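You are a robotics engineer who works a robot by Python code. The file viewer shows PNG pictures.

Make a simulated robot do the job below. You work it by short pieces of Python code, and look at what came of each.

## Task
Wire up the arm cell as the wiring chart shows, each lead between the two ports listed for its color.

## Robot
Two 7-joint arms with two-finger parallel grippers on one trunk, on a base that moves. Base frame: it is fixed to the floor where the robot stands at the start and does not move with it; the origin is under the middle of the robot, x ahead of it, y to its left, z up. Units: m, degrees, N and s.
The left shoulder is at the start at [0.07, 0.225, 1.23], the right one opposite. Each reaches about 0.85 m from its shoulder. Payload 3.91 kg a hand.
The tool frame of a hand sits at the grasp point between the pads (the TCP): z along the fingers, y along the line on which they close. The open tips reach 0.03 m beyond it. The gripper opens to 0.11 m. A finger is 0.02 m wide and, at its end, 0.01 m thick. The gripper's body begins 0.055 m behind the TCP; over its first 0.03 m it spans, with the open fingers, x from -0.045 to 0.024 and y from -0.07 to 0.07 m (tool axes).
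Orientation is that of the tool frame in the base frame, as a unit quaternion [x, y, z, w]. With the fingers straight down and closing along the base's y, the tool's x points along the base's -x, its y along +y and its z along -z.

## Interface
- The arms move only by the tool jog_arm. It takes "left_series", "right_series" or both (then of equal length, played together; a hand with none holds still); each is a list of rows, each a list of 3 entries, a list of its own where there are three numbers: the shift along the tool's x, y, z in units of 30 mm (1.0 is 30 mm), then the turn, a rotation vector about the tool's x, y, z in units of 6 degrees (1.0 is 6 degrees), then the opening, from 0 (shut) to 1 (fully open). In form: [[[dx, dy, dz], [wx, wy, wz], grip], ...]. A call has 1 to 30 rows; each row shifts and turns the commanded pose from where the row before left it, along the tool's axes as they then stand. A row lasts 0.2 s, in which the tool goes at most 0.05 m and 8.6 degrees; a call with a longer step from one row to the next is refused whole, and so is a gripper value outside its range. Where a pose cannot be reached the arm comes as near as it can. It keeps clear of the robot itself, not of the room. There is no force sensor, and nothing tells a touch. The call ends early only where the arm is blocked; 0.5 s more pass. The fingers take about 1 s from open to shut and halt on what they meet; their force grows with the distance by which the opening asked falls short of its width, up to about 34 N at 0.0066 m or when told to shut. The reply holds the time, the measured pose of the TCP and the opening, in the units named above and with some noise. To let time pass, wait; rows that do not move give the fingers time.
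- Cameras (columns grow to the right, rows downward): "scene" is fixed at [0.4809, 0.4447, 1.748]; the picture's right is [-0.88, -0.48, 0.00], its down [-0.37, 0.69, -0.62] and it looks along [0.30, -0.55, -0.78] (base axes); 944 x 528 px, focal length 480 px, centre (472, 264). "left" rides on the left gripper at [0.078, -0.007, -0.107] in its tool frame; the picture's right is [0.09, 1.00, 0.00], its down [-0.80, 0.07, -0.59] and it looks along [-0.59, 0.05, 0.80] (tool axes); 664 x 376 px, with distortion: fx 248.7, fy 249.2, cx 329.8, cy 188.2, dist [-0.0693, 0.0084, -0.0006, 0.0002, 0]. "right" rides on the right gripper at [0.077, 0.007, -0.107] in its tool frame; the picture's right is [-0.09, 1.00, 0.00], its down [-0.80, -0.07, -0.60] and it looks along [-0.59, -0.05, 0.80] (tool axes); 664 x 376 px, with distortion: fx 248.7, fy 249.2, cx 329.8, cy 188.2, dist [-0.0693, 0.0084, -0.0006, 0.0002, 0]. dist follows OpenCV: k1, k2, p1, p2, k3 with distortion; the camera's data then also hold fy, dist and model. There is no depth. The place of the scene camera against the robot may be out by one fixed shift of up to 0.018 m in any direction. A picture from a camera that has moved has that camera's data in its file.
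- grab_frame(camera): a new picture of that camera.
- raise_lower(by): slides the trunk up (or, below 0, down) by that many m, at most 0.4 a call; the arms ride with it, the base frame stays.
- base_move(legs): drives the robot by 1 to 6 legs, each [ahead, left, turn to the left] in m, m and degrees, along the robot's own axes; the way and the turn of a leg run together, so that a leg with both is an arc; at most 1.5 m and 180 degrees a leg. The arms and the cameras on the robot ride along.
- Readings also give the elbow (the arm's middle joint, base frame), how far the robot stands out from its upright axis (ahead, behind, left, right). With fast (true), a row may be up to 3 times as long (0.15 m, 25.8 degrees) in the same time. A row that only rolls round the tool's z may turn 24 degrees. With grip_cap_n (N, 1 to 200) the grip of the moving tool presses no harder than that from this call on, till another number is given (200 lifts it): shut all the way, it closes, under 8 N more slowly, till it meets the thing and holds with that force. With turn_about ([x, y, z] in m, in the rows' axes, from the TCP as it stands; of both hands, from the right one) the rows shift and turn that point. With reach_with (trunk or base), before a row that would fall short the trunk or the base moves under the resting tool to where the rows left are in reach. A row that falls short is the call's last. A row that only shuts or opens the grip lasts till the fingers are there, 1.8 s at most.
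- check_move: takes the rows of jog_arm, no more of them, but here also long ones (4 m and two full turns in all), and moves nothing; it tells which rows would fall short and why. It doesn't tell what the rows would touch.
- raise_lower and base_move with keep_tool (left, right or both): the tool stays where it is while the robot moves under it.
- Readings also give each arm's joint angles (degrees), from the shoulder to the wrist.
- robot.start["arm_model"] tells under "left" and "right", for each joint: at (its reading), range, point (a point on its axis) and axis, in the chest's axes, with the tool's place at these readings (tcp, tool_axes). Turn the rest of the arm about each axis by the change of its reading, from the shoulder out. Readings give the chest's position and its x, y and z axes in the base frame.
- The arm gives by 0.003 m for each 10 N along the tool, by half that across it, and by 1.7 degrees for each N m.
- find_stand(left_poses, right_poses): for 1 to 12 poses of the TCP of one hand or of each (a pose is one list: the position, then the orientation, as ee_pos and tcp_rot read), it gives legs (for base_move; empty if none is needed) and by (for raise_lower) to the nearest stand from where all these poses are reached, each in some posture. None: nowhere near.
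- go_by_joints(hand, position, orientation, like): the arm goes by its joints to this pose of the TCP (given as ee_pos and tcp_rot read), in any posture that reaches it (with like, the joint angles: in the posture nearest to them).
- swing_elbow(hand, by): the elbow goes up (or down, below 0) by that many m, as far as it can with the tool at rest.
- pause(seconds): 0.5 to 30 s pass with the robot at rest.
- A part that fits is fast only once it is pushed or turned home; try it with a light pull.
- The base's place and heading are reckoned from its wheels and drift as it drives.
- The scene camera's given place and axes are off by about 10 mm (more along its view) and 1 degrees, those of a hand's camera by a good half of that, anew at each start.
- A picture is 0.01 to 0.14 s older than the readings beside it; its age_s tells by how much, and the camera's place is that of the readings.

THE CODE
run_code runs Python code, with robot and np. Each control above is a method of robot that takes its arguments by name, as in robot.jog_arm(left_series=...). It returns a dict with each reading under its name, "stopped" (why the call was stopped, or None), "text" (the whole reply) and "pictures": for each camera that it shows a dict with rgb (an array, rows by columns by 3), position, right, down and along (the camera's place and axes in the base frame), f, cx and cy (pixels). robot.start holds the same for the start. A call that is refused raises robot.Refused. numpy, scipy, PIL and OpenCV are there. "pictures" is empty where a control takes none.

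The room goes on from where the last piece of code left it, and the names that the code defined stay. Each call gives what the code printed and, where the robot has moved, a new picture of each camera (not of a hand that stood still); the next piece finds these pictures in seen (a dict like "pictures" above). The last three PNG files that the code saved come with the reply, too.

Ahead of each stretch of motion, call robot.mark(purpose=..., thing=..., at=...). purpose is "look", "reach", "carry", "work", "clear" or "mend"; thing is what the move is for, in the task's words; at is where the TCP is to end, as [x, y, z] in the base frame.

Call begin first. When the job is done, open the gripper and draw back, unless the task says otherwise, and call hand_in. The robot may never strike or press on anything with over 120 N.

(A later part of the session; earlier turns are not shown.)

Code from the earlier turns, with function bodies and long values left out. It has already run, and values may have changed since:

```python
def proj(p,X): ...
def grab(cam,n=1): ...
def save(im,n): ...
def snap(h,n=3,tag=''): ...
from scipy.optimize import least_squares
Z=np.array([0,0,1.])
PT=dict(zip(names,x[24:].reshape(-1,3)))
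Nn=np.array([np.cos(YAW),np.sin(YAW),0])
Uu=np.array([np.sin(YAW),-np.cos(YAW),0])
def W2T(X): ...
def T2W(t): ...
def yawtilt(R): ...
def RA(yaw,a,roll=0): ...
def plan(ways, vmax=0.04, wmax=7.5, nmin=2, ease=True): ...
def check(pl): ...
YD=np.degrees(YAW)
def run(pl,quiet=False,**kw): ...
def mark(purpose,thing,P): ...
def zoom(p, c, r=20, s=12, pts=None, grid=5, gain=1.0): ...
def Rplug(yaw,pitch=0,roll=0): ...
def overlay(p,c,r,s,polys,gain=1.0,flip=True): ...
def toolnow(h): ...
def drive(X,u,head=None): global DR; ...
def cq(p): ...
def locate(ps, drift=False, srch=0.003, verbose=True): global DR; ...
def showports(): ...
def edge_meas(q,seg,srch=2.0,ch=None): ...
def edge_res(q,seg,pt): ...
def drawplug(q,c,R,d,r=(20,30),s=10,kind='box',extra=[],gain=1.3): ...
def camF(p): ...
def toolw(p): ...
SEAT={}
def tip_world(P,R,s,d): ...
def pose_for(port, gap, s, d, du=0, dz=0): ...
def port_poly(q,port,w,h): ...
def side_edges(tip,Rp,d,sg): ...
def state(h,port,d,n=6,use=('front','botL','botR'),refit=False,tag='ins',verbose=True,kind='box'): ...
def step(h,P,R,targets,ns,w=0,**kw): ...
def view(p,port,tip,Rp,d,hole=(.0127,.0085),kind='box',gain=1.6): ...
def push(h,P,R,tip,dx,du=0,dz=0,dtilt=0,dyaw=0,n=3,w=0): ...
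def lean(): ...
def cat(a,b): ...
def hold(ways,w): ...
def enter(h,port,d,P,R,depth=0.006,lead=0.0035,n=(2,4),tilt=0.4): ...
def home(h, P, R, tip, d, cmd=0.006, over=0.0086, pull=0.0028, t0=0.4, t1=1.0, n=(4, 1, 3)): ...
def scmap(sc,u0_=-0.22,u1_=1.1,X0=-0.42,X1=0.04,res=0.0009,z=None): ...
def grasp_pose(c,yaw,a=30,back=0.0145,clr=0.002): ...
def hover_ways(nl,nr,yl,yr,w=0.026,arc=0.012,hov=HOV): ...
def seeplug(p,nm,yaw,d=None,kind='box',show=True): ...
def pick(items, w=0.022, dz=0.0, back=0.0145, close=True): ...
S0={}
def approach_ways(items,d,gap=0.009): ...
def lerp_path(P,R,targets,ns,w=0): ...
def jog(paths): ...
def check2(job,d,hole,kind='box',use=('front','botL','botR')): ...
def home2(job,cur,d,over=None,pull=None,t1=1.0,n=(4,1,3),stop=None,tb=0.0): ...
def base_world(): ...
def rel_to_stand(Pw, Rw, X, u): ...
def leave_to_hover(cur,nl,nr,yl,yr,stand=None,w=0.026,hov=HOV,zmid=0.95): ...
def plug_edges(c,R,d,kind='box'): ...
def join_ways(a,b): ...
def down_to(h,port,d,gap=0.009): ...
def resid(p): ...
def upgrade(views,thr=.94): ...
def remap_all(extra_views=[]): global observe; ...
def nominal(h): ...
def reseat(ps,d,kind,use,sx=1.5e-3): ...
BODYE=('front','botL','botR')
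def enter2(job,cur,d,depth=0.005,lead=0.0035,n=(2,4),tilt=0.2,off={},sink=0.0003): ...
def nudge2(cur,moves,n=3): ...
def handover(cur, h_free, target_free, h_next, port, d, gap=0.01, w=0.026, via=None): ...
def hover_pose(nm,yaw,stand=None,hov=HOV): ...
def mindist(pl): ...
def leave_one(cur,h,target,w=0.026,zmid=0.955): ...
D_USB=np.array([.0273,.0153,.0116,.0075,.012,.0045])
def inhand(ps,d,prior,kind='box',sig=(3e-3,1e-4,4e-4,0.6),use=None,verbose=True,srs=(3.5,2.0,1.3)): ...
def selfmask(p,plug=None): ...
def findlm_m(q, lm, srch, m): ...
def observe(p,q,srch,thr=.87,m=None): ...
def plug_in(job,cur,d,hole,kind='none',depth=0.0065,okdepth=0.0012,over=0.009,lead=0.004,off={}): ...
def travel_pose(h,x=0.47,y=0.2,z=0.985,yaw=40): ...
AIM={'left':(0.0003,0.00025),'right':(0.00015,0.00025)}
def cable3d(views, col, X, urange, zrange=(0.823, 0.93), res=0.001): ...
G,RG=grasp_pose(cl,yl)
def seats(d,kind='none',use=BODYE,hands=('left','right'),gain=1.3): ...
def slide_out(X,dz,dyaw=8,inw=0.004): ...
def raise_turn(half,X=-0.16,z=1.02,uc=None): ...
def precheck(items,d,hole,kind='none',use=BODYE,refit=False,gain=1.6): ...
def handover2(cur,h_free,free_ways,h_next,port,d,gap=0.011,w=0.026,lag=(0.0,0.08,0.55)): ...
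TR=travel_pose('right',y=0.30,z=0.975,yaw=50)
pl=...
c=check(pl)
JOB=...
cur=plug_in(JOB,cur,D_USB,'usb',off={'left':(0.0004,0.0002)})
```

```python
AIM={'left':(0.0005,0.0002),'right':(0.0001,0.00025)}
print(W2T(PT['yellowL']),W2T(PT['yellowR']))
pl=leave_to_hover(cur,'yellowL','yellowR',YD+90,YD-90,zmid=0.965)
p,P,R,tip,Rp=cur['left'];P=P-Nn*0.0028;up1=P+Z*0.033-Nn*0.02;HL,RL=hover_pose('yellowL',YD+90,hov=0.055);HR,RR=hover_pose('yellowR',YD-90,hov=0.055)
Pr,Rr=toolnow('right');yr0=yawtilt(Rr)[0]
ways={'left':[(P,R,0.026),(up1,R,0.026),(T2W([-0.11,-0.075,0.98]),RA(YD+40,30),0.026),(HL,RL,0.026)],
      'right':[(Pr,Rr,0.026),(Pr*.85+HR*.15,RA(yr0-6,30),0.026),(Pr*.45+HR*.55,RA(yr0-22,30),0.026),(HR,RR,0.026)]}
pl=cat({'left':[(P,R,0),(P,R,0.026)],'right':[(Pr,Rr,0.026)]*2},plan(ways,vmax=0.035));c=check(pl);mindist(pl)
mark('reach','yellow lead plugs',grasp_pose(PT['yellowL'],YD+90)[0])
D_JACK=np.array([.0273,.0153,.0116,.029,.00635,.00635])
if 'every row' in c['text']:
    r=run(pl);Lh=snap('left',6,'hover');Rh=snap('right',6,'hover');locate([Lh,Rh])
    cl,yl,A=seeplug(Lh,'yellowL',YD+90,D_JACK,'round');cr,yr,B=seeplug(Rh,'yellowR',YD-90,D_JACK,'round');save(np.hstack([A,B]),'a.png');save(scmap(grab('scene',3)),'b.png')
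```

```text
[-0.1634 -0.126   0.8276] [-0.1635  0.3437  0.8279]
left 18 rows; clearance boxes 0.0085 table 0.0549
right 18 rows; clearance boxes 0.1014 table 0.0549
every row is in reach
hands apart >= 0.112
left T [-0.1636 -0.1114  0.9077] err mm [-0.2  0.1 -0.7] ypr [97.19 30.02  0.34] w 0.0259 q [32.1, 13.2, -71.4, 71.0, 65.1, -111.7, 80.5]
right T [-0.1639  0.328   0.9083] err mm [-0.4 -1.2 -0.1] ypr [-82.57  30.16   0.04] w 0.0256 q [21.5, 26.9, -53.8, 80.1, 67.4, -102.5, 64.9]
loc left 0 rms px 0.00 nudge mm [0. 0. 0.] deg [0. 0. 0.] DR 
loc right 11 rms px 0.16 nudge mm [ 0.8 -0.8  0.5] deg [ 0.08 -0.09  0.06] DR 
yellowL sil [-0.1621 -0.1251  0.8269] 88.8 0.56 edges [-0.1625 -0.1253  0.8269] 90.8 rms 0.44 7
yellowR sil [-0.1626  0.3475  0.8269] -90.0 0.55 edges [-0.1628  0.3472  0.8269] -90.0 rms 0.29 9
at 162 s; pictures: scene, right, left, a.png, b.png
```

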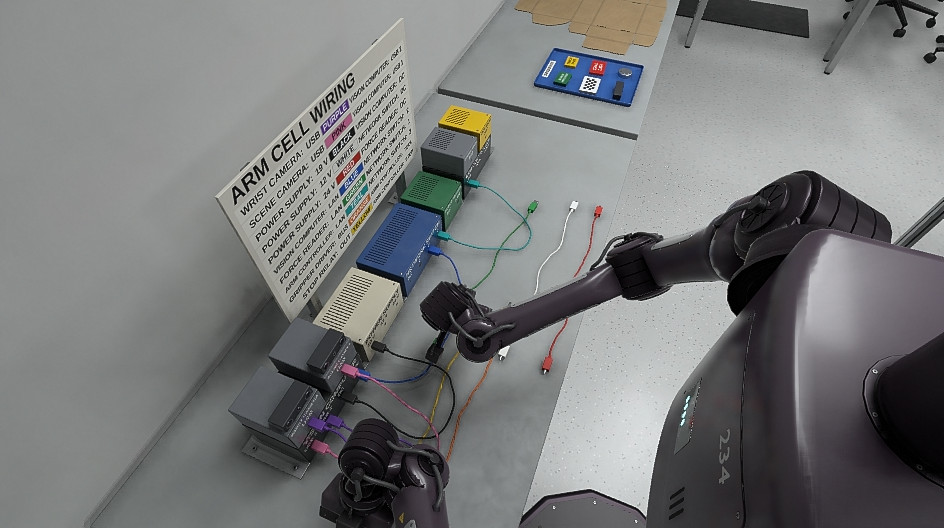

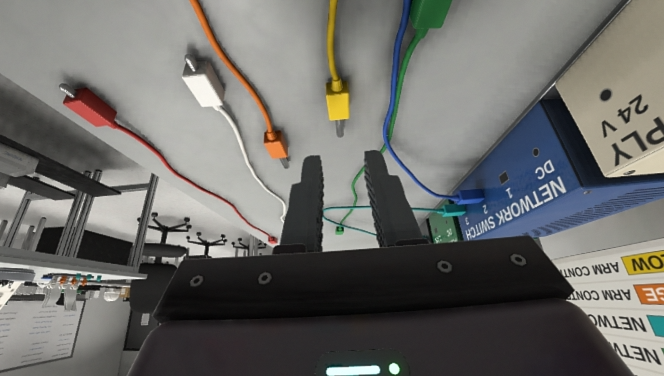

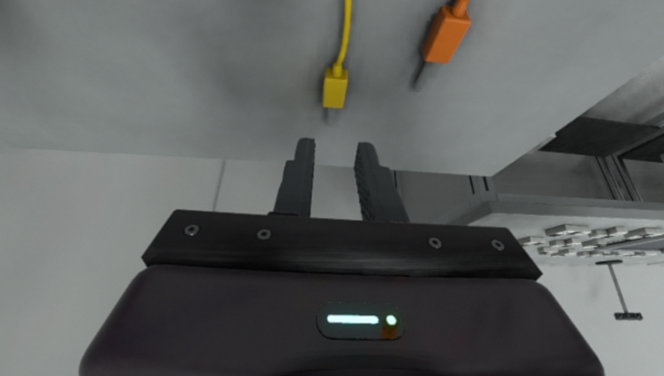

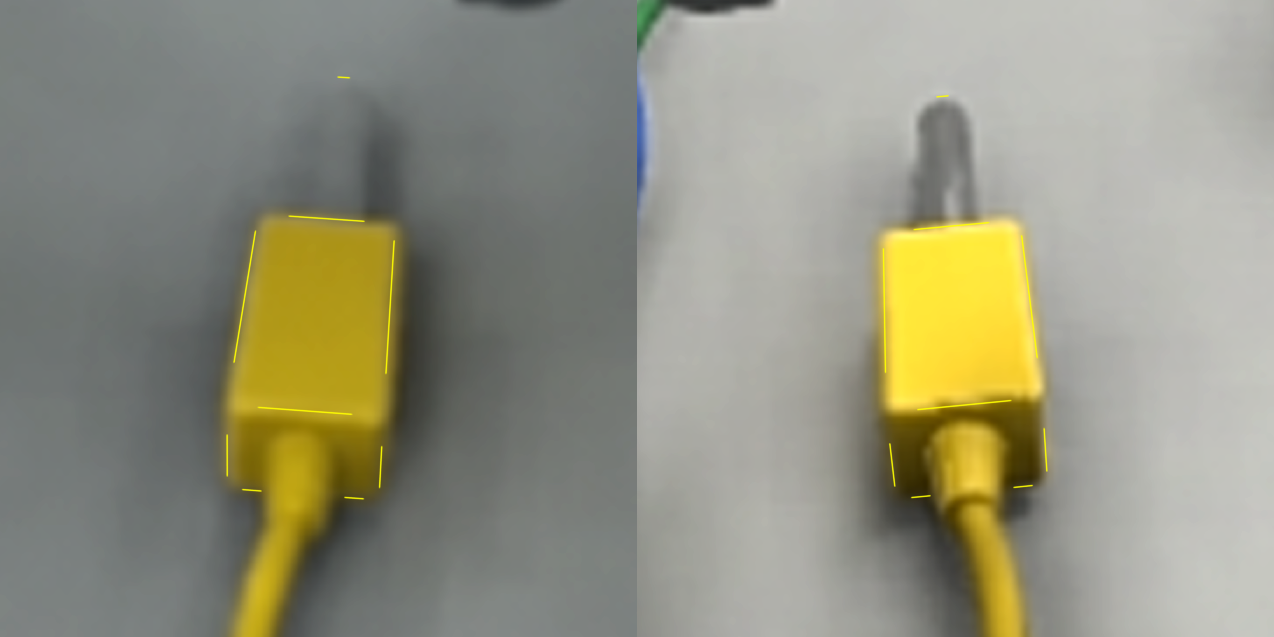

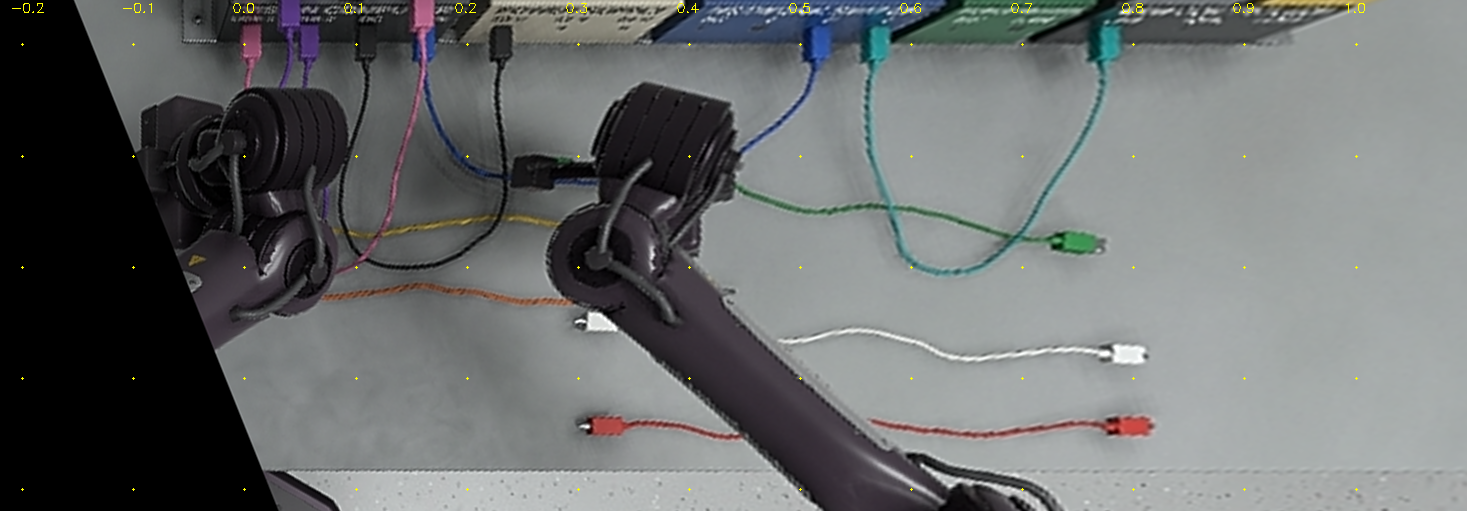

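```python
D_JACK=np.array([.0273,.0153,.0116,.0287,.00635,.00635]);TIPLEN=0.03
r=pick({'left':(Lh,cl,yl),'right':(Rh,cr,yr)},w=0.023,dz=0.0002)
Lg,Rg=seats(D_JACK,'none')
T=[]
for p in(Lg,Rg):
    s=inhand([p],D_JACK,S0[p['hand']],kind='round',use=BODYE+('tip',),sig=(1e-3,1e-4,5e-4,0.6));T.append(drawplug(camF(p),S0[p['hand']][:3],Rplug(0,S0[p['hand']][3]),D_JACK,(30,36),9,kind='round'))
save(np.hstack(T),'a.png')
pl=plan(slide_out(-0.275,0.062,dyaw=10),vmax=0.02);c=check(pl)
```

```text
left T [-0.1632 -0.1115  0.8553] err mm [-0.6 -0.7  1.7] ypr [97.07 29.8  -0.1 ] w 0.0146 q [24.9, 4.5, -59.6, 58.7, 62.9, -95.9, 77.6]
right T [-0.1636  0.3329  0.8547] err mm [-0.8  0.2  1.1] ypr [-83.08  30.07  -0.15] w 0.0149 q [15.4, 16.0, -40.1, 69.0, 63.1, -87.2, 61.7]
loc left 0 rms px 0.00 nudge mm [0. 0. 0.] deg [0. 0. 0.] DR 
loc right 3 rms px 0.19 nudge mm [ 0.1 -0.  -0.2] deg [ 0.04 -0.01 -0.  ] DR 
left from table [ 13.93  -0.6  -28.4 ] 0.2
seat mm [ 14.34  -0.   -27.62] pitch 0.31 [('front', -0.17), ('botL', -0.03), ('botR', 0.39)]
right from table [ 14.26   0.89 -27.54] -0.03
seat mm [ 14.02   0.   -27.39] pitch 0.07 [('front', -0.11), ('botL', 0.3)]
seat mm [ 14.18   0.   -27.6 ] pitch -0.21 [('front', -0.38), ('botL', -0.06), ('botR', 0.35), ('tip', 0.08)]
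seat mm [ 13.77  -0.   -27.41] pitch -0.72 [('front', -0.5), ('botL', 0.23), ('tip', 0.09)]
left 9 rows; clearance boxes 0.0935 table 0.0018
right 9 rows; clearance boxes 0.0933 table 0.0012
every row is in reach
at 164 s; pictures: scene, right, left, a.png
```

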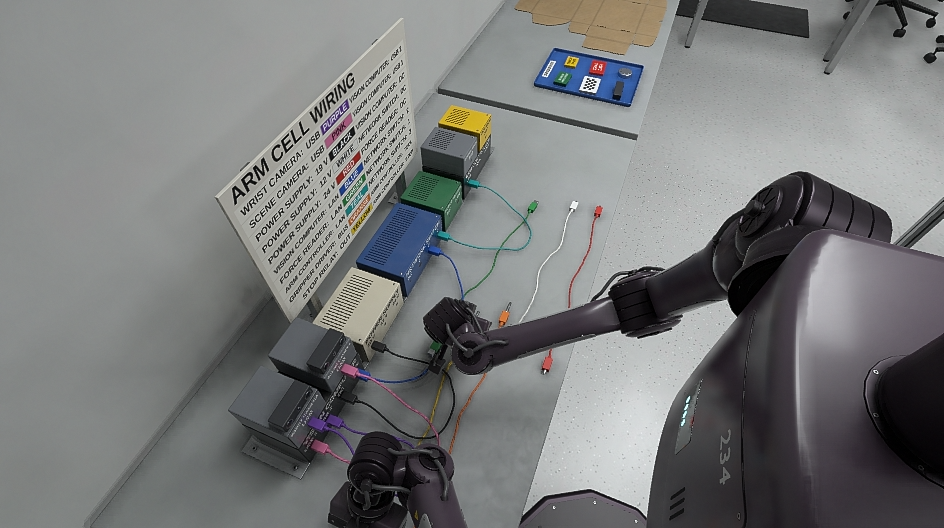

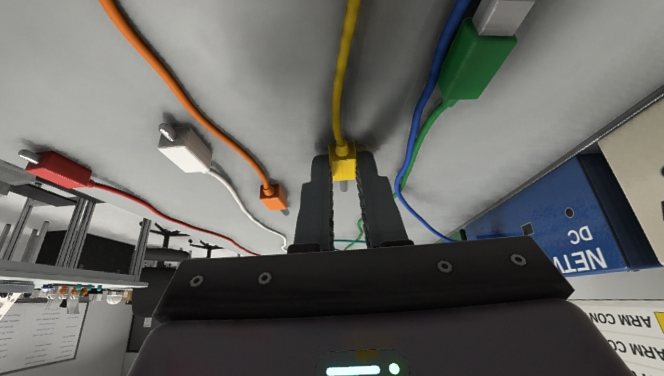

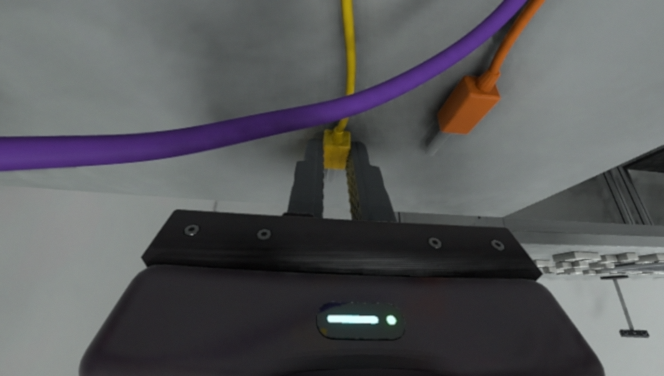

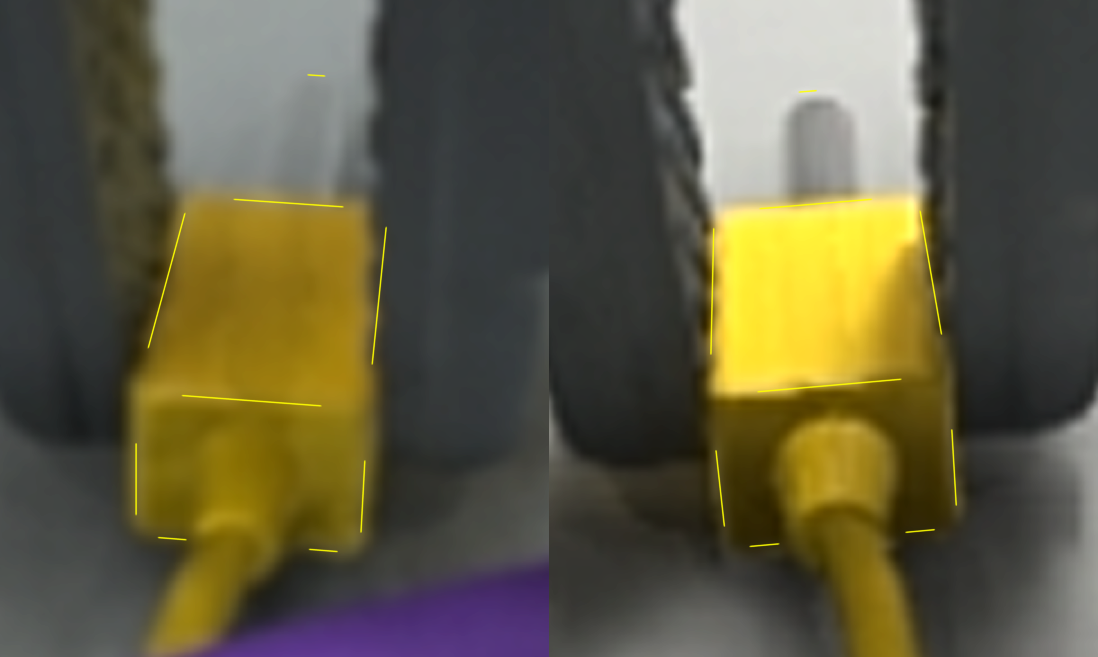

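```python
mark('carry','yellow lead',pose_for('stop',-0.0287,SEAT['right'],D_JACK)[0])
r=run(pl)
sc=grab('scene',3);save(zoom(sc,(410,420),(110,100),5,grid=0),'a.png')
```

```text
left T [-0.2744 -0.1075  0.9169] err mm [ 0.6  0.  -0.4] ypr [86.92 30.18 -0.24] w 0.0146 q [29.2, 28.3, -86.9, 99.6, 55.8, -114.0, 99.8]
right T [-0.277   0.3267  0.9163] err mm [-2.  -2.2 -0.4] ypr [-73.07  29.85   0.08] w 0.0149 q [11.9, 45.1, -66.4, 106.6, 68.9, -101.9, 74.2]
at 166 s; pictures: scene, right, left, a.png
```

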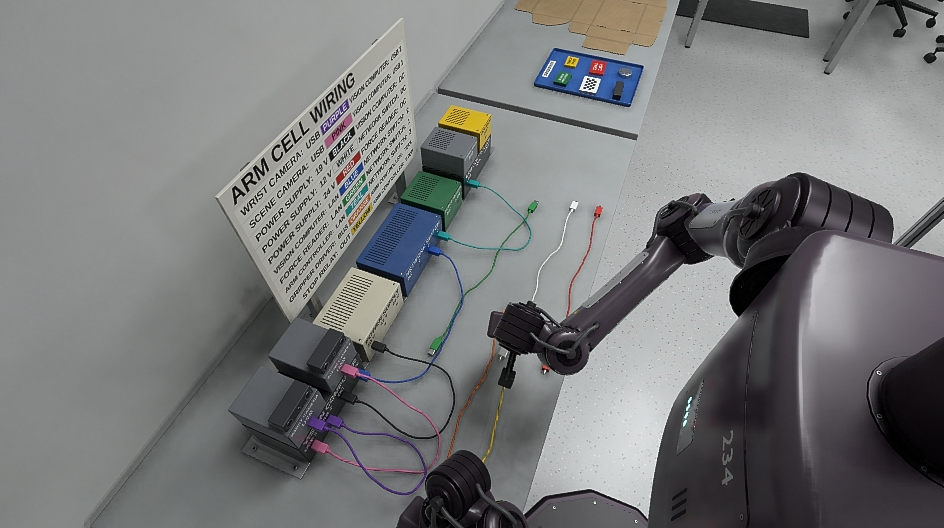

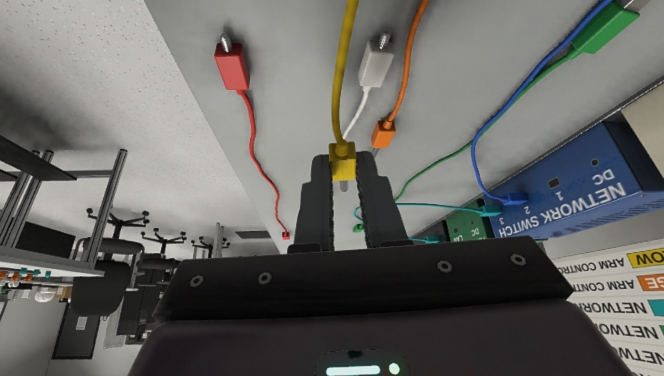

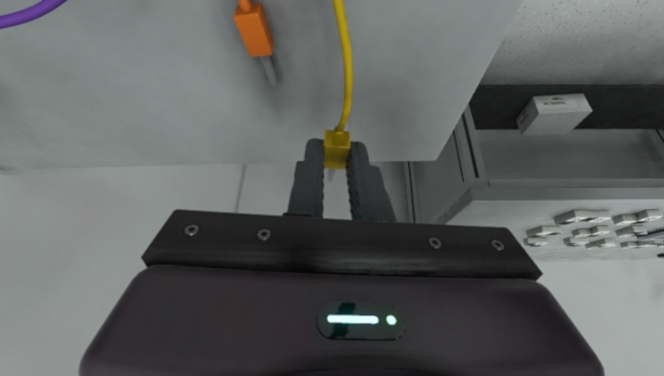

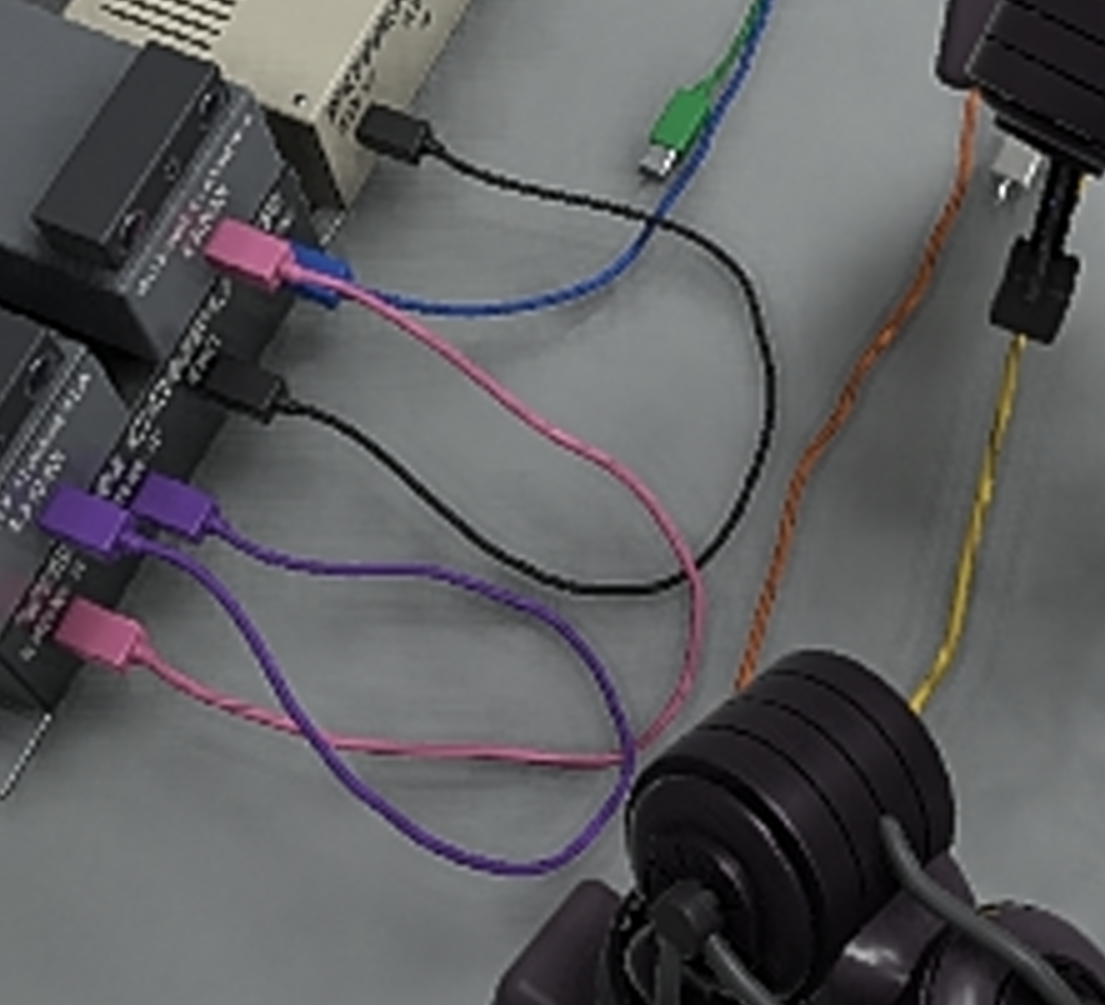

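```python
pl=plan(raise_turn(0.115,X=-0.17,z=1.04,uc=0.125),vmax=0.032);c=check(pl);mindist(pl)
if 'every row' in c['text']:
    r=run(pl);drive(-0.63,0.86)
    La=snap('left',6,'arr');Ra=snap('right',6,'arr');locate([La,Ra],drift=True,srch=0.025)
    T=[]
    for p in(La,Ra):
        s=inhand([p],D_JACK,S0[p['hand']],kind='round',use=BODYE+('tip',),sig=(1e-3,1e-4,3e-4,0.6));T.append(drawplug(camF(p),S0[p['hand']][:3],Rplug(0,S0[p['hand']][3]),D_JACK,(30,36),9,kind='round'))
    save(np.hstack(T),'a.png')
```

```text
left 13 rows; clearance boxes 0.1483 table 0.0634
right 13 rows; clearance boxes 0.1565 table 0.0628
every row is in reach
hands apart >= 0.073
left T [-0.1699  0.0095  1.0398] err mm [ 0.1 -0.5 -0.2] ypr [ 7.35 30.03 -0.27] w 0.0146 q [18.2, 19.8, -58.0, 113.1, 31.6, -90.0, 28.8]
right T [-0.1664  0.2402  1.0403] err mm [3.6 0.2 0.3] ypr [ 7.04 29.84 -0.1 ] w 0.0149 q [-9.8, 5.7, -14.2, 123.4, 37.4, -82.0, -22.5]
base None [0.3441, -0.5738, 5.2] [-0.6246  0.8548  0.    ]
loc left 27 rms px 0.09 nudge mm [-0.1  0.2 -0.1] deg [ 0.01 -0.   -0.05] DR [-0.0035  0.0074  0.0257]
loc right 27 rms px 0.11 nudge mm [ 0.1 -0.1  0. ] deg [-0.01  0.07  0.05] DR [-0.0035  0.0074  0.0257]
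seat mm [ 14.54  -0.   -27.56] pitch -0.19 [('front', -0.48), ('botL', 0.12), ('botR', 0.05), ('tip', 0.08)]
seat mm [ 13.2   -0.   -27.44] pitch -0.45 [('front', -0.41), ('botL', 0.1), ('botR', 0.17), ('tip', 0.08)]
at 174 s; pictures: scene, right, left, a.png
```

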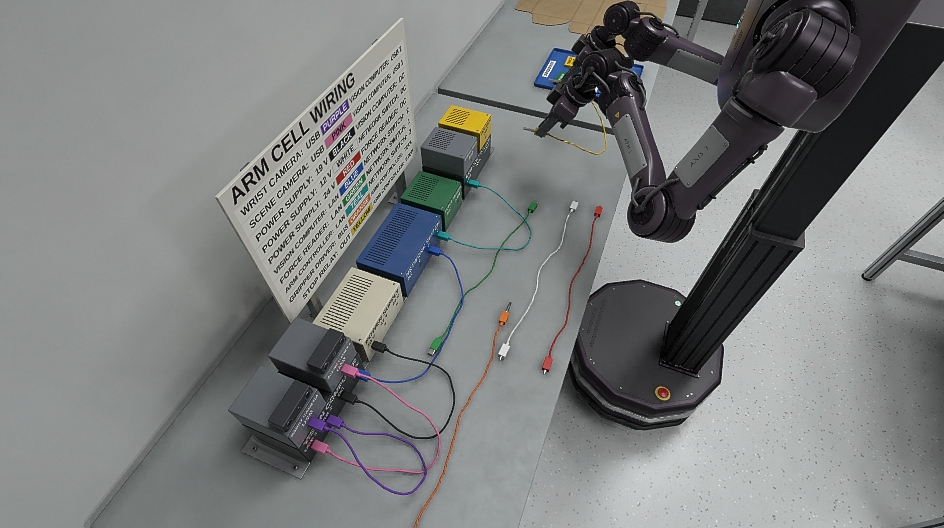

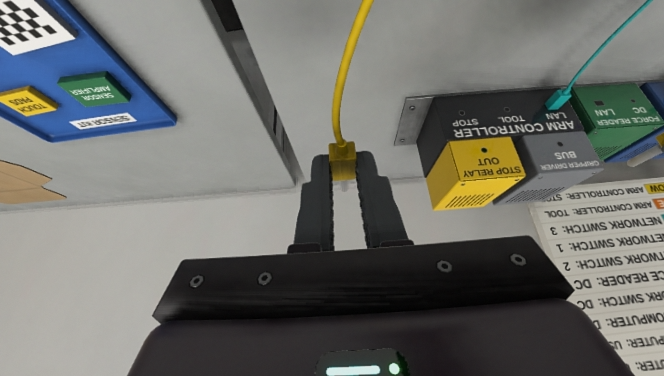

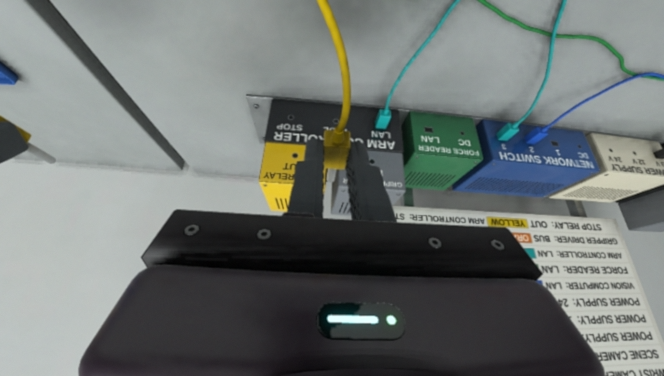

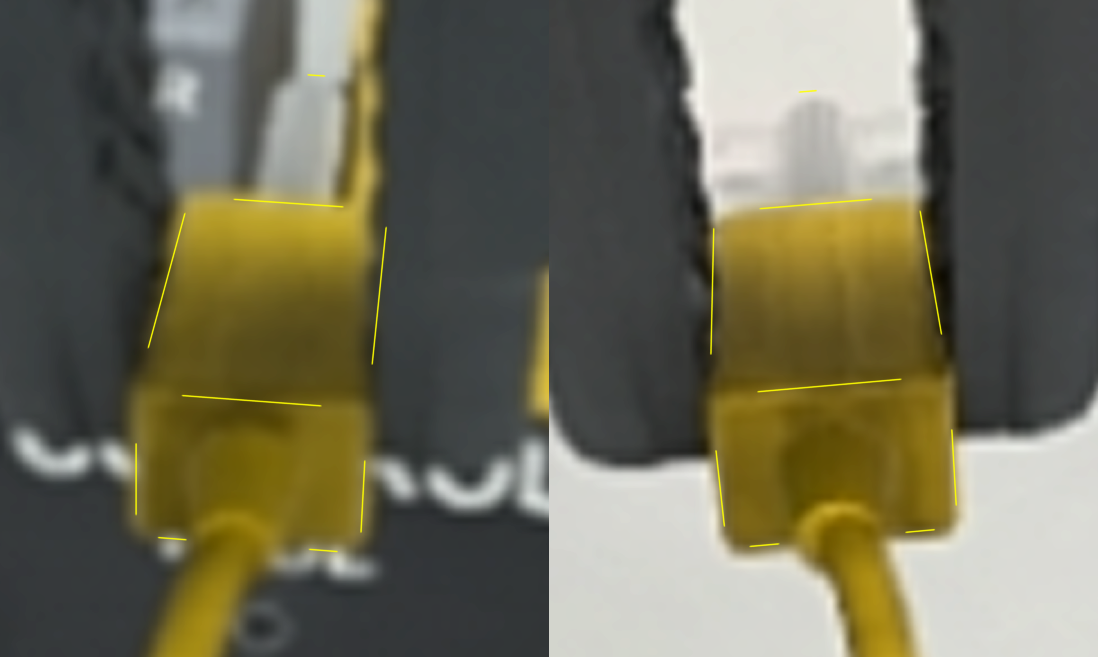

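```python
for p in(La,Ra):p['mask']=selfmask(p)
upgrade([La,Ra])
PL,RL=toolw(La);PR,RR=toolw(Ra);Wt=T2W([-0.10,1.05,0.99])
ways={'left':[(PL,RL,0)]+down_to('left','stop',D_JACK,0.012),'right':[(PR,RR,0),(PR*.2+Wt*.8,RA(YD+6,30),0),(Wt,RA(YD+8,30),0)]}
pl=plan(ways,vmax=0.03);c=check(pl);mindist(pl)
def jack_fit(obs,tip,Rp,d,verbose=True):
    # silhouette of the round tip in one or more views -> shift of its end (along, right, up)
    r0=d[4]/2;M=[];f=Rp[:,0]
    def segs(q,t):
        out={};v=t-q['position'];v/=np.linalg.norm(v);s=np.cross(v,f);s/=np.linalg.norm(s)
        for sg in(1,-1):out[sg]=np.array([t-f*0.013+sg*s*r0,t-f*0.003+sg*s*r0])
        e=np.cross(s,v);e*=np.sign(e@f);e0=t+(e-f*(e@f))/np.linalg.norm(e-f*(e@f))*r0;e1=t+f*0.0013+(e-f*(e@f))/np.linalg.norm(e-f*(e@f))*(r0-0.0013)
        e0=e0 if (e0-t)@e>(e1-t)@e else e1
        out[0]=np.array([e0-s*0.0008,e0+s*0.0008]);return out
    for q in obs:
        for k,sg in segs(q,tip).items():
            m=edge_meas(q,sg,2.0)
            if m and m[1]>6:M.append((q,k,m[0],m[2]))
    B=np.array([Nn,Uu,Z]).T
    def res(z): return np.r_[[edge_res(q,segs(q,tip+B@z/1e3)[k],pt)/(.25 if k else .35) for q,k,pt,o in M],z/[1,.7,.7]]
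    so=least_squares(res,np.zeros(3),loss='soft_l1')
    if verbose:print('jack shift mm',so.x.round(2),[(q['hand'],k,round(o,2),round(float(r)*.25,2)) for (q,k,pt,o),r in zip(M,so.fun)])
    ims=[overlay(q,proj(q,tip),(20,20),14,[(proj(q,sg),(255,0,0)) for sg in segs(q,tip+B@so.x/1e3).values()],gain=1.5) for q in obs]
    save(np.hstack(ims),'b.png');return so.x/1e3
if 'every row' in c['text']:
    r=run(pl);JOB={'left':'stop'};cur=precheck(JOB,D_JACK,'jack','round')
    Rw=snap('right',6,'wait');locate([Rw]);p,P,R,tip,Rp=cur['left'];sh=jack_fit([cq(p),cq(Rw)],tip,Rp,D_JACK)
```

```text
upgraded 0
left 8 rows; clearance boxes 0.0450 table 0.0356
right 8 rows; clearance boxes 0.1398 table 0.1365
every row is in reach
hands apart >= 0.043
left T [-0.0669  0.8712  0.8878] err mm [ 1.7  2.4 -1.3] ypr [ 6.99 29.79 -0.14] w 0.0146 q [20.3, -3.9, -45.4, 65.6, 19.3, -60.0, 27.8]
right T [-0.1003  1.0518  0.9892] err mm [-0.3  1.8 -0.8] ypr [15.07 29.95 -0.08] w 0.0149 q [-2.5, -6.6, 3.5, 106.6, -0.4, -74.2, -13.0]
loc left 9 rms px 0.11 nudge mm [-0.5  0.3  0.1] deg [ 0.06 -0.01  0.03] DR 
seat mm [ 14.65  -0.   -27.49] pitch 0.47 [('front', -0.45), ('botL', 0.22), ('botR', 0.11)]
left stop tip-port mm [-10.76   2.16  -1.08] yaw,tilt,roll [-0.15 -0.19 -0.08] seat change [ 0.31 -0.    0.13  0.16]
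lean 3.5
loc right 7 rms px 0.16 nudge mm [ 0.2 -0.1 -0.3] deg [-0.04  0.02 -0.03] DR 
jack shift mm [ 1.1  -0.2   0.23] [('left', 1, np.float64(0.19), -0.1), ('left', -1, np.float64(0.62), 0.31), ('left', 0, np.float64(1.01), 0.14), ('right', 1, np.float64(0.15), -0.13), ('right', -1, np.float64(0.24), -0.04)]
at 177 s; pictures: scene, right, left, pre.png, b.png
```

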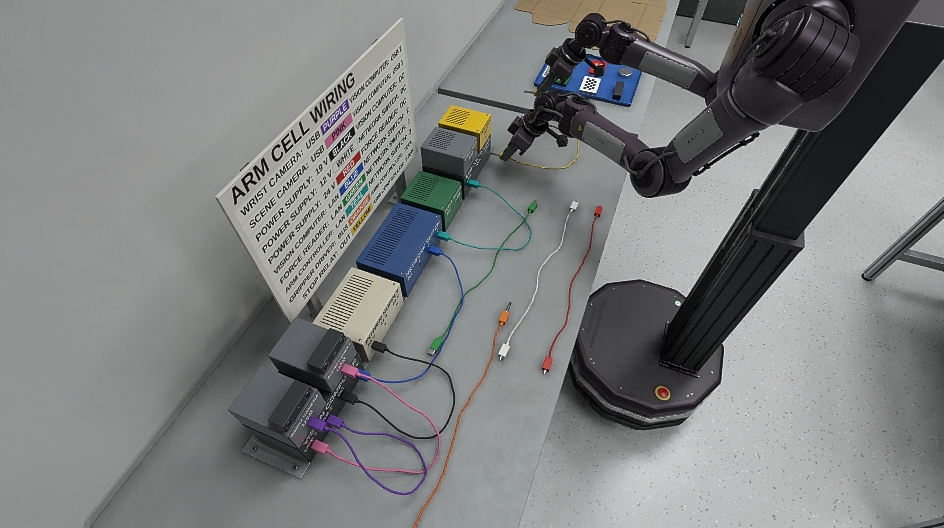

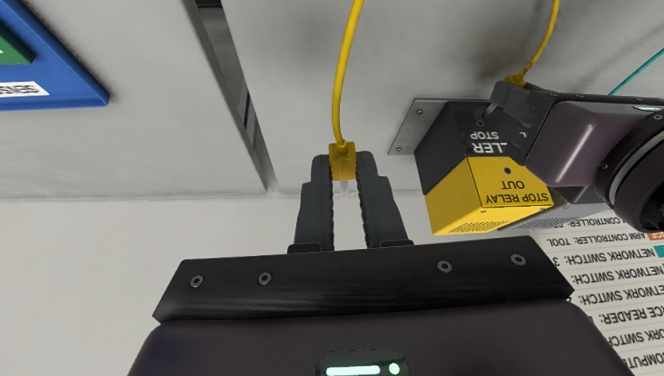

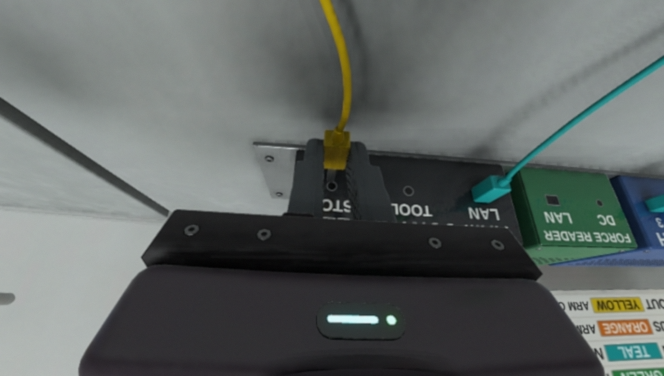

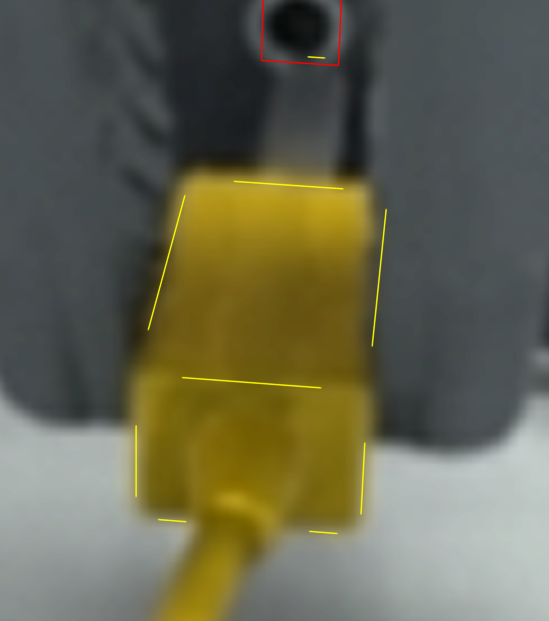

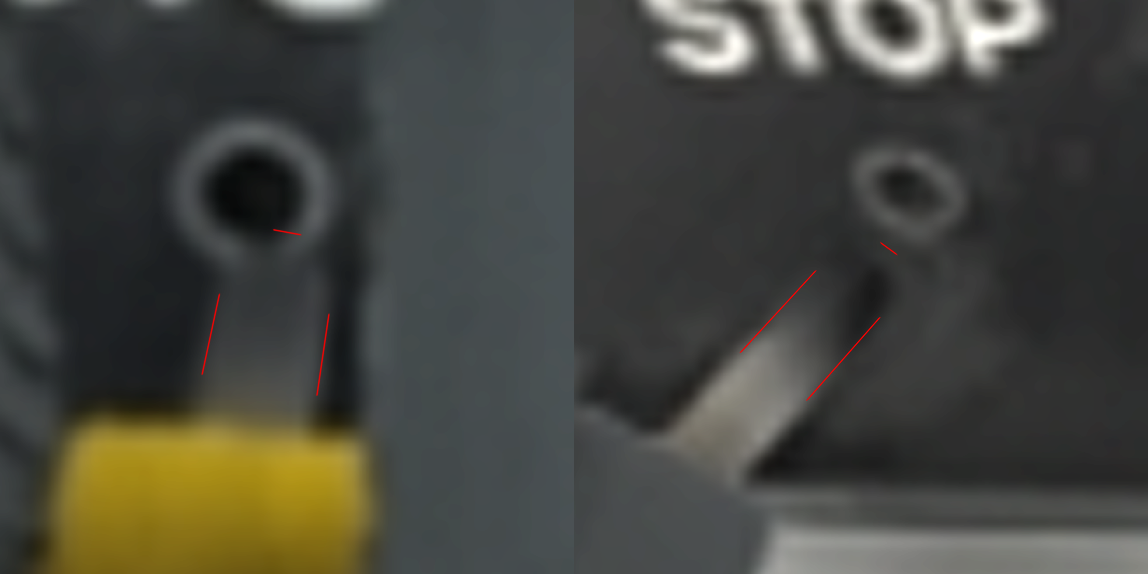

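```python
r=enter2(JOB,cur,D_JACK,depth=0.009,tilt=0.3,sink=0.0004,lead=0.004,n=(2,4),off={'left':(0.00035,0.0)});cur=check2(JOB,D_JACK,'jack','none')
```

```text
left stop tip-port mm [7.85 0.24 0.02] cmd 9.0 yaw,tilt,roll [-0.02 -0.54  0.18] seat change mm [0.34 0.23] pitch 0.7 lm 10
lean 3.4 t 178.3
at 178 s; pictures: scene, left, a.png
```

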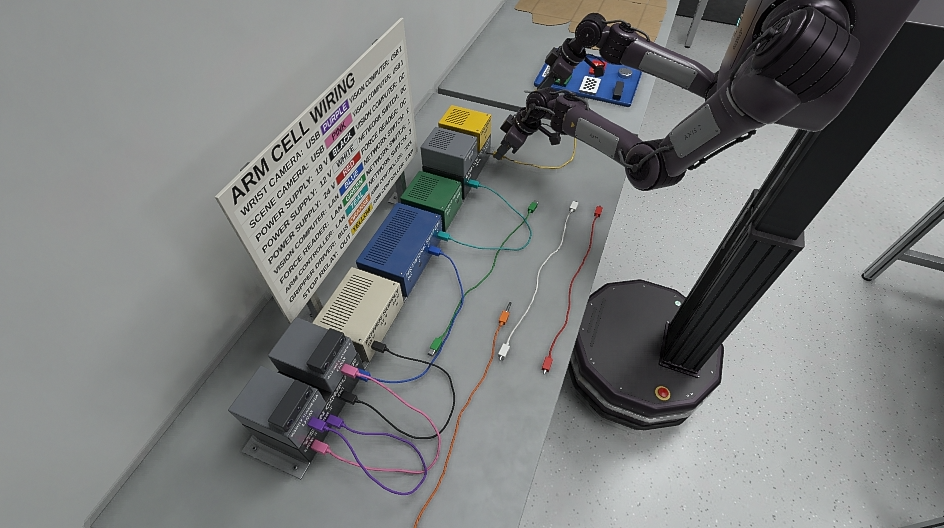

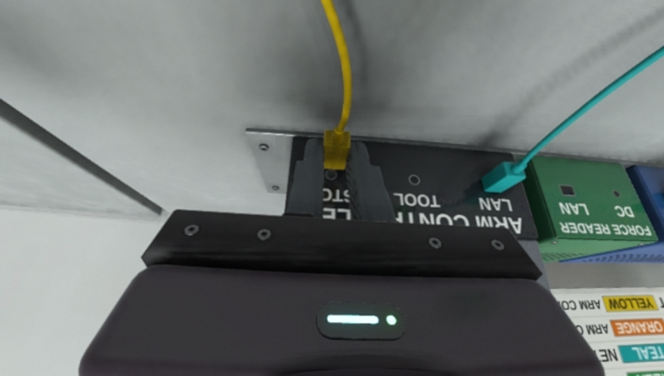

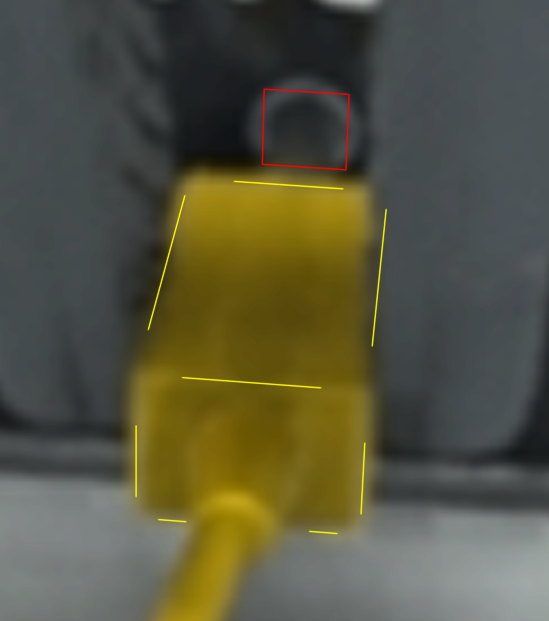

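```python
import inspect
mark('work','yellow plug into the stop port',pose_for('stop',-D_JACK[3],SEAT['left'],D_JACK)[0])
r=home2(JOB,cur,D_JACK,over=0.009,t1=1.2,tb=0.1,n=(7,1,3));cur=check2(JOB,D_JACK,'jack','none')
```

```text
left stop tip-port mm [28.41  0.12 -0.06] cmd 25.9 yaw,tilt,roll [-0.03 -0.58  0.27] seat change mm [-0.24  0.23] pitch 2.1 lm 10
lean 5.0 t 180.9
at 181 s; pictures: scene, left, a.png
```

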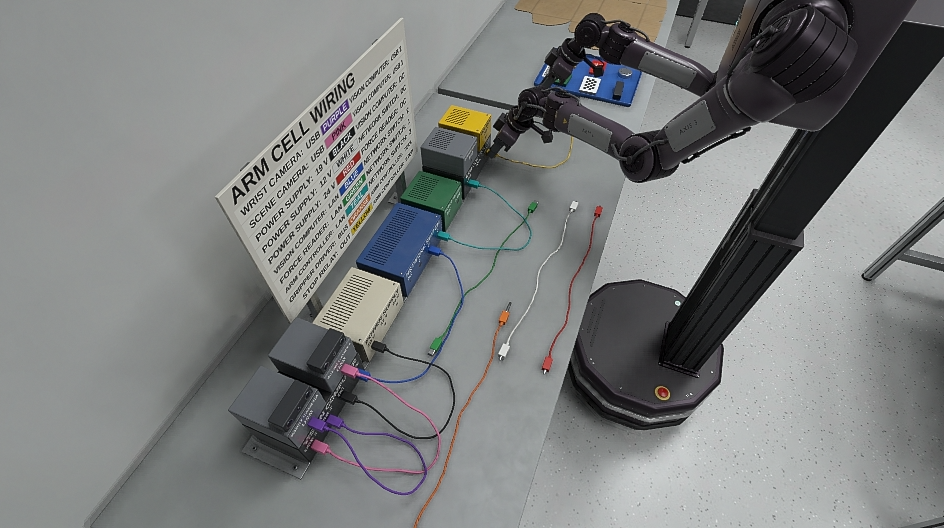

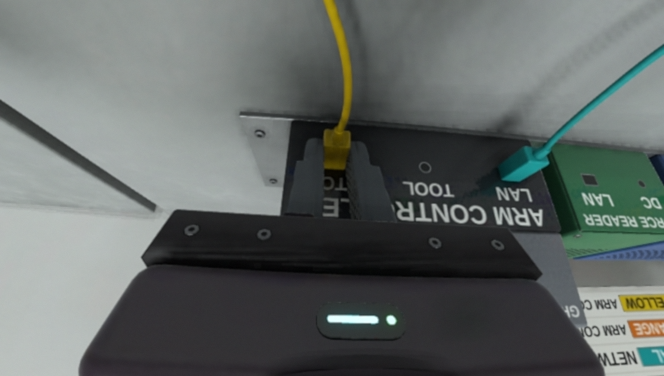

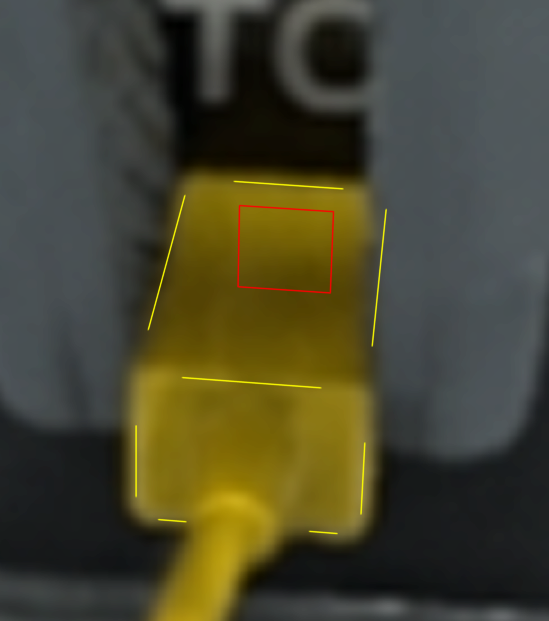

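```python
Pt,Rt=travel_pose('left');print('travel',W2T(Pt),yawtilt(Rt))
p,P,R,tip,Rp=cur['left'];print('left',W2T(P),'right',W2T(toolnow('right')[0]),yawtilt(toolnow('right')[1]))
t=W2T(P)
mid=(T2W([-0.115,0.79,0.965]),RA(YD+16,30))
pl=handover2(cur,'left',[mid,(Pt,Rt)],'right','out',D_JACK,gap=0.011,lag=(0.15,0.55))
c=check(pl);print(c['text'][:400]);print(mindist(pl),len(pl['left']))
for a,b in zip(pl['left'],pl['right']):print(W2T(a[0]).round(3),round(yawtilt(a[1])[0]-YD),W2T(b[0]).round(3),round(yawtilt(b[1])[0]-YD))
```

```text
travel [-0.1576  0.6431  0.985 ] (np.float64(46.67036000677111), np.float64(29.999999999999996), np.float64(0.0))
left [-0.028   0.869   0.8893] right [-0.0985  1.0521  0.9892] (np.float64(14.971083231568322), np.float64(29.91779814315055), np.float64(-0.1667626982554423))
loc right 1 rms px 0.02 nudge mm [-0.1  0.  -0.1] deg [-0.01  0.01  0.02] DR 
left 13 rows; clearance boxes 0.0073 table 0.0356
right 13 rows; clearance boxes 0.0437 table 0.0992
right hand would fall short: row 5, 6 (row 5: the arm would meet the other arm; short by 0.014 m and 1.0 degrees; the last pose is in reach with the trunk moved by -0.15 m; with reach_with the robot looks for a place from which the rows are in reach)
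right hand would fall short: row 5, 6 (row 5: the arm would meet the other arm; short by 0.014 m and 1.0 degrees; the last pose is in reach with the trunk moved by -0.15 m; with reach_with the robot looks for a place from which the rows are in reach)
hands apart >= 0.004
None 14
[-0.031  0.869  0.889] 0 [-0.099  1.052  0.989] 8
[-0.031  0.869  0.889] 0 [-0.099  1.052  0.989] 8
[-0.041  0.87   0.908] 0 [-0.097  1.039  0.989] 8
[-0.057  0.867  0.928] 0 [-0.095  1.01   0.989] 8
[-0.072  0.858  0.94 ] 2 [-0.091  0.97   0.989] 6
[-0.085  0.842  0.949] 5 [-0.087  0.925  0.988] 4
[-0.097  0.823  0.956] 9 [-0.084  0.886  0.988] 2
[-0.109  0.801  0.962] 14 [-0.082  0.861  0.988] 0
[-0.12   0.78   0.968] 18 [-0.081  0.856  0.987] 0
[-0.131  0.753  0.973] 22 [-0.079  0.856  0.983] 0
[-0.14   0.721  0.978] 28 [-0.077  0.856  0.975] 0
[-0.149  0.686  0.982] 33 [-0.073  0.856  0.965] 0
[-0.155  0.657  0.984] 37 [-0.069  0.856  0.957] 0
[-0.158  0.643  0.985] 39 [-0.067  0.856  0.953] 0
at 181 s; pictures: scene
```

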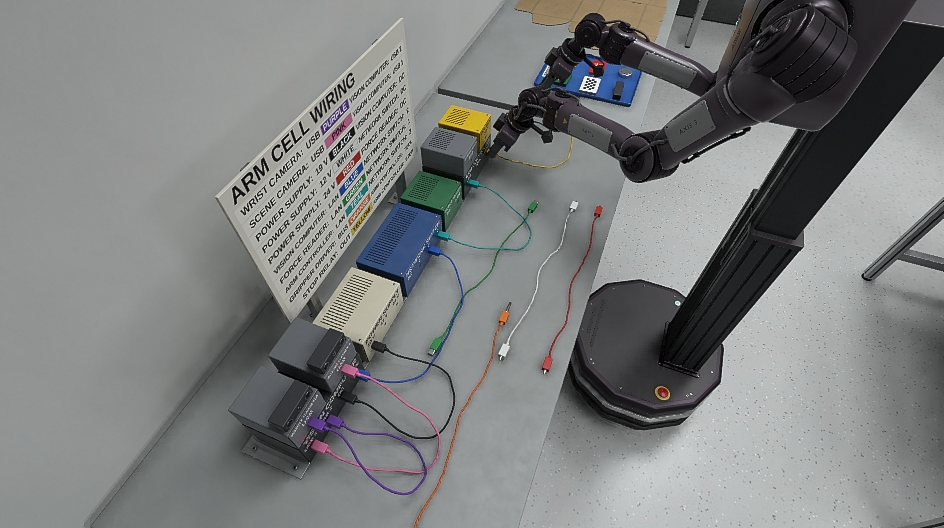

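```python
p,P,R,tip,Rp=cur['left'];P=P-Nn*0.0028;up1=P+Z*0.033-Nn*0.02;w=0.026
pn=snap('right',5,'wait');locate([pn]);Pn,Rn=toolw(pn);dn=down_to('right','out',D_JACK,0.011)
G,RG=dn[1];print(W2T(dn[0][0]),W2T(G))
A=[(P,R,w),(up1,R,w),(T2W([-0.09,0.81,0.955]),RA(YD+10,30),w),(T2W([-0.125,0.73,0.975]),RA(YD+24,30),w),(T2W([-0.148,0.67,0.983]),RA(YD+34,30),w),(Pt,Rt,w)]
B=[(Pn,Rn,0),(Pn,Rn,0),(T2W([-0.098,1.025,0.988]),RA(YD+7,30),0),(T2W([-0.09,0.94,0.98]),RA(YD+3,30),0),(T2W([-0.08,0.866,0.968]),RG,0),(G,RG,0)]
pl=cat({'left':[(P,R,0),(P,R,w)],'right':[(Pn,Rn,0)]*2},plan({'left':A,'right':B},vmax=0.035))
c=check(pl);print(c['text'][:400]);print(mindist(pl),len(pl['left']))
for a,b in zip(pl['left'],pl['right']):print(W2T(a[0]).round(3),round(yawtilt(a[1])[0]-YD),W2T(b[0]).round(3),round(yawtilt(b[1])[0]-YD))
```

```text
loc right 1 rms px 0.02 nudge mm [-0.1 -0.  -0.1] deg [-0.02  0.01  0.02] DR 
Traceback (most recent call last):
  File "code96", line 3, in <module>
    G,RG=dn[1];print(W2T(dn[0][0]),W2T(G))
    ^^^^
ValueError: too many values to unpack (expected 2)
at 181 s; pictures: none, as the robot has not moved
```

```python
G,RG,_=dn[1];print(W2T(dn[0][0]),W2T(G))
A=[(P,R,w),(up1,R,w),(T2W([-0.09,0.81,0.955]),RA(YD+10,30),w),(T2W([-0.125,0.73,0.975]),RA(YD+24,30),w),(T2W([-0.148,0.67,0.983]),RA(YD+34,30),w),(Pt,Rt,w)]
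B=[(Pn,Rn,0),(Pn,Rn,0),(T2W([-0.098,1.025,0.988]),RA(YD+7,30),0),(T2W([-0.09,0.94,0.98]),RA(YD+3,30),0),(T2W([-0.08,0.866,0.968]),RG,0),(G,RG,0)]
pl=cat({'left':[(P,R,0),(P,R,w)],'right':[(Pn,Rn,0)]*2},plan({'left':A,'right':B},vmax=0.035))
c=check(pl);print(c['text'][:400]);print(mindist(pl),len(pl['left']))
for a,b in zip(pl['left'],pl['right']):print(W2T(a[0]).round(3),round(yawtilt(a[1])[0]-YD),W2T(b[0]).round(3),round(yawtilt(b[1])[0]-YD))
```

```text
[-0.0813  0.8563  0.9877] [-0.0673  0.8563  0.9527]
left 12 rows; clearance boxes 0.0073 table 0.0356
right 12 rows; clearance boxes 0.0437 table 0.0992
every row is in reach
every row is in reach
hands apart >= 0.030
None 13
[-0.031  0.869  0.889] 0 [-0.099  1.052  0.989] 8
[-0.031  0.869  0.889] 0 [-0.099  1.052  0.989] 8
[-0.04   0.87   0.906] 0 [-0.099  1.052  0.989] 8
[-0.057  0.866  0.929] 0 [-0.099  1.051  0.989] 8
[-0.074  0.843  0.943] 4 [-0.099  1.042  0.989] 8
[-0.089  0.812  0.954] 10 [-0.098  1.026  0.988] 7
[-0.103  0.784  0.963] 15 [-0.096  1.003  0.986] 6
[-0.115  0.754  0.97 ] 20 [-0.093  0.969  0.983] 4
[-0.127  0.726  0.976] 25 [-0.089  0.935  0.979] 3
[-0.136  0.701  0.979] 29 [-0.085  0.9    0.976] 1
[-0.146  0.676  0.982] 33 [-0.081  0.87   0.97 ] 0
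[-0.154  0.654  0.984] 37 [-0.074  0.859  0.96 ] 0
[-0.158  0.643  0.985] 39 [-0.067  0.856  0.953] 0
at 181 s; pictures: scene
```

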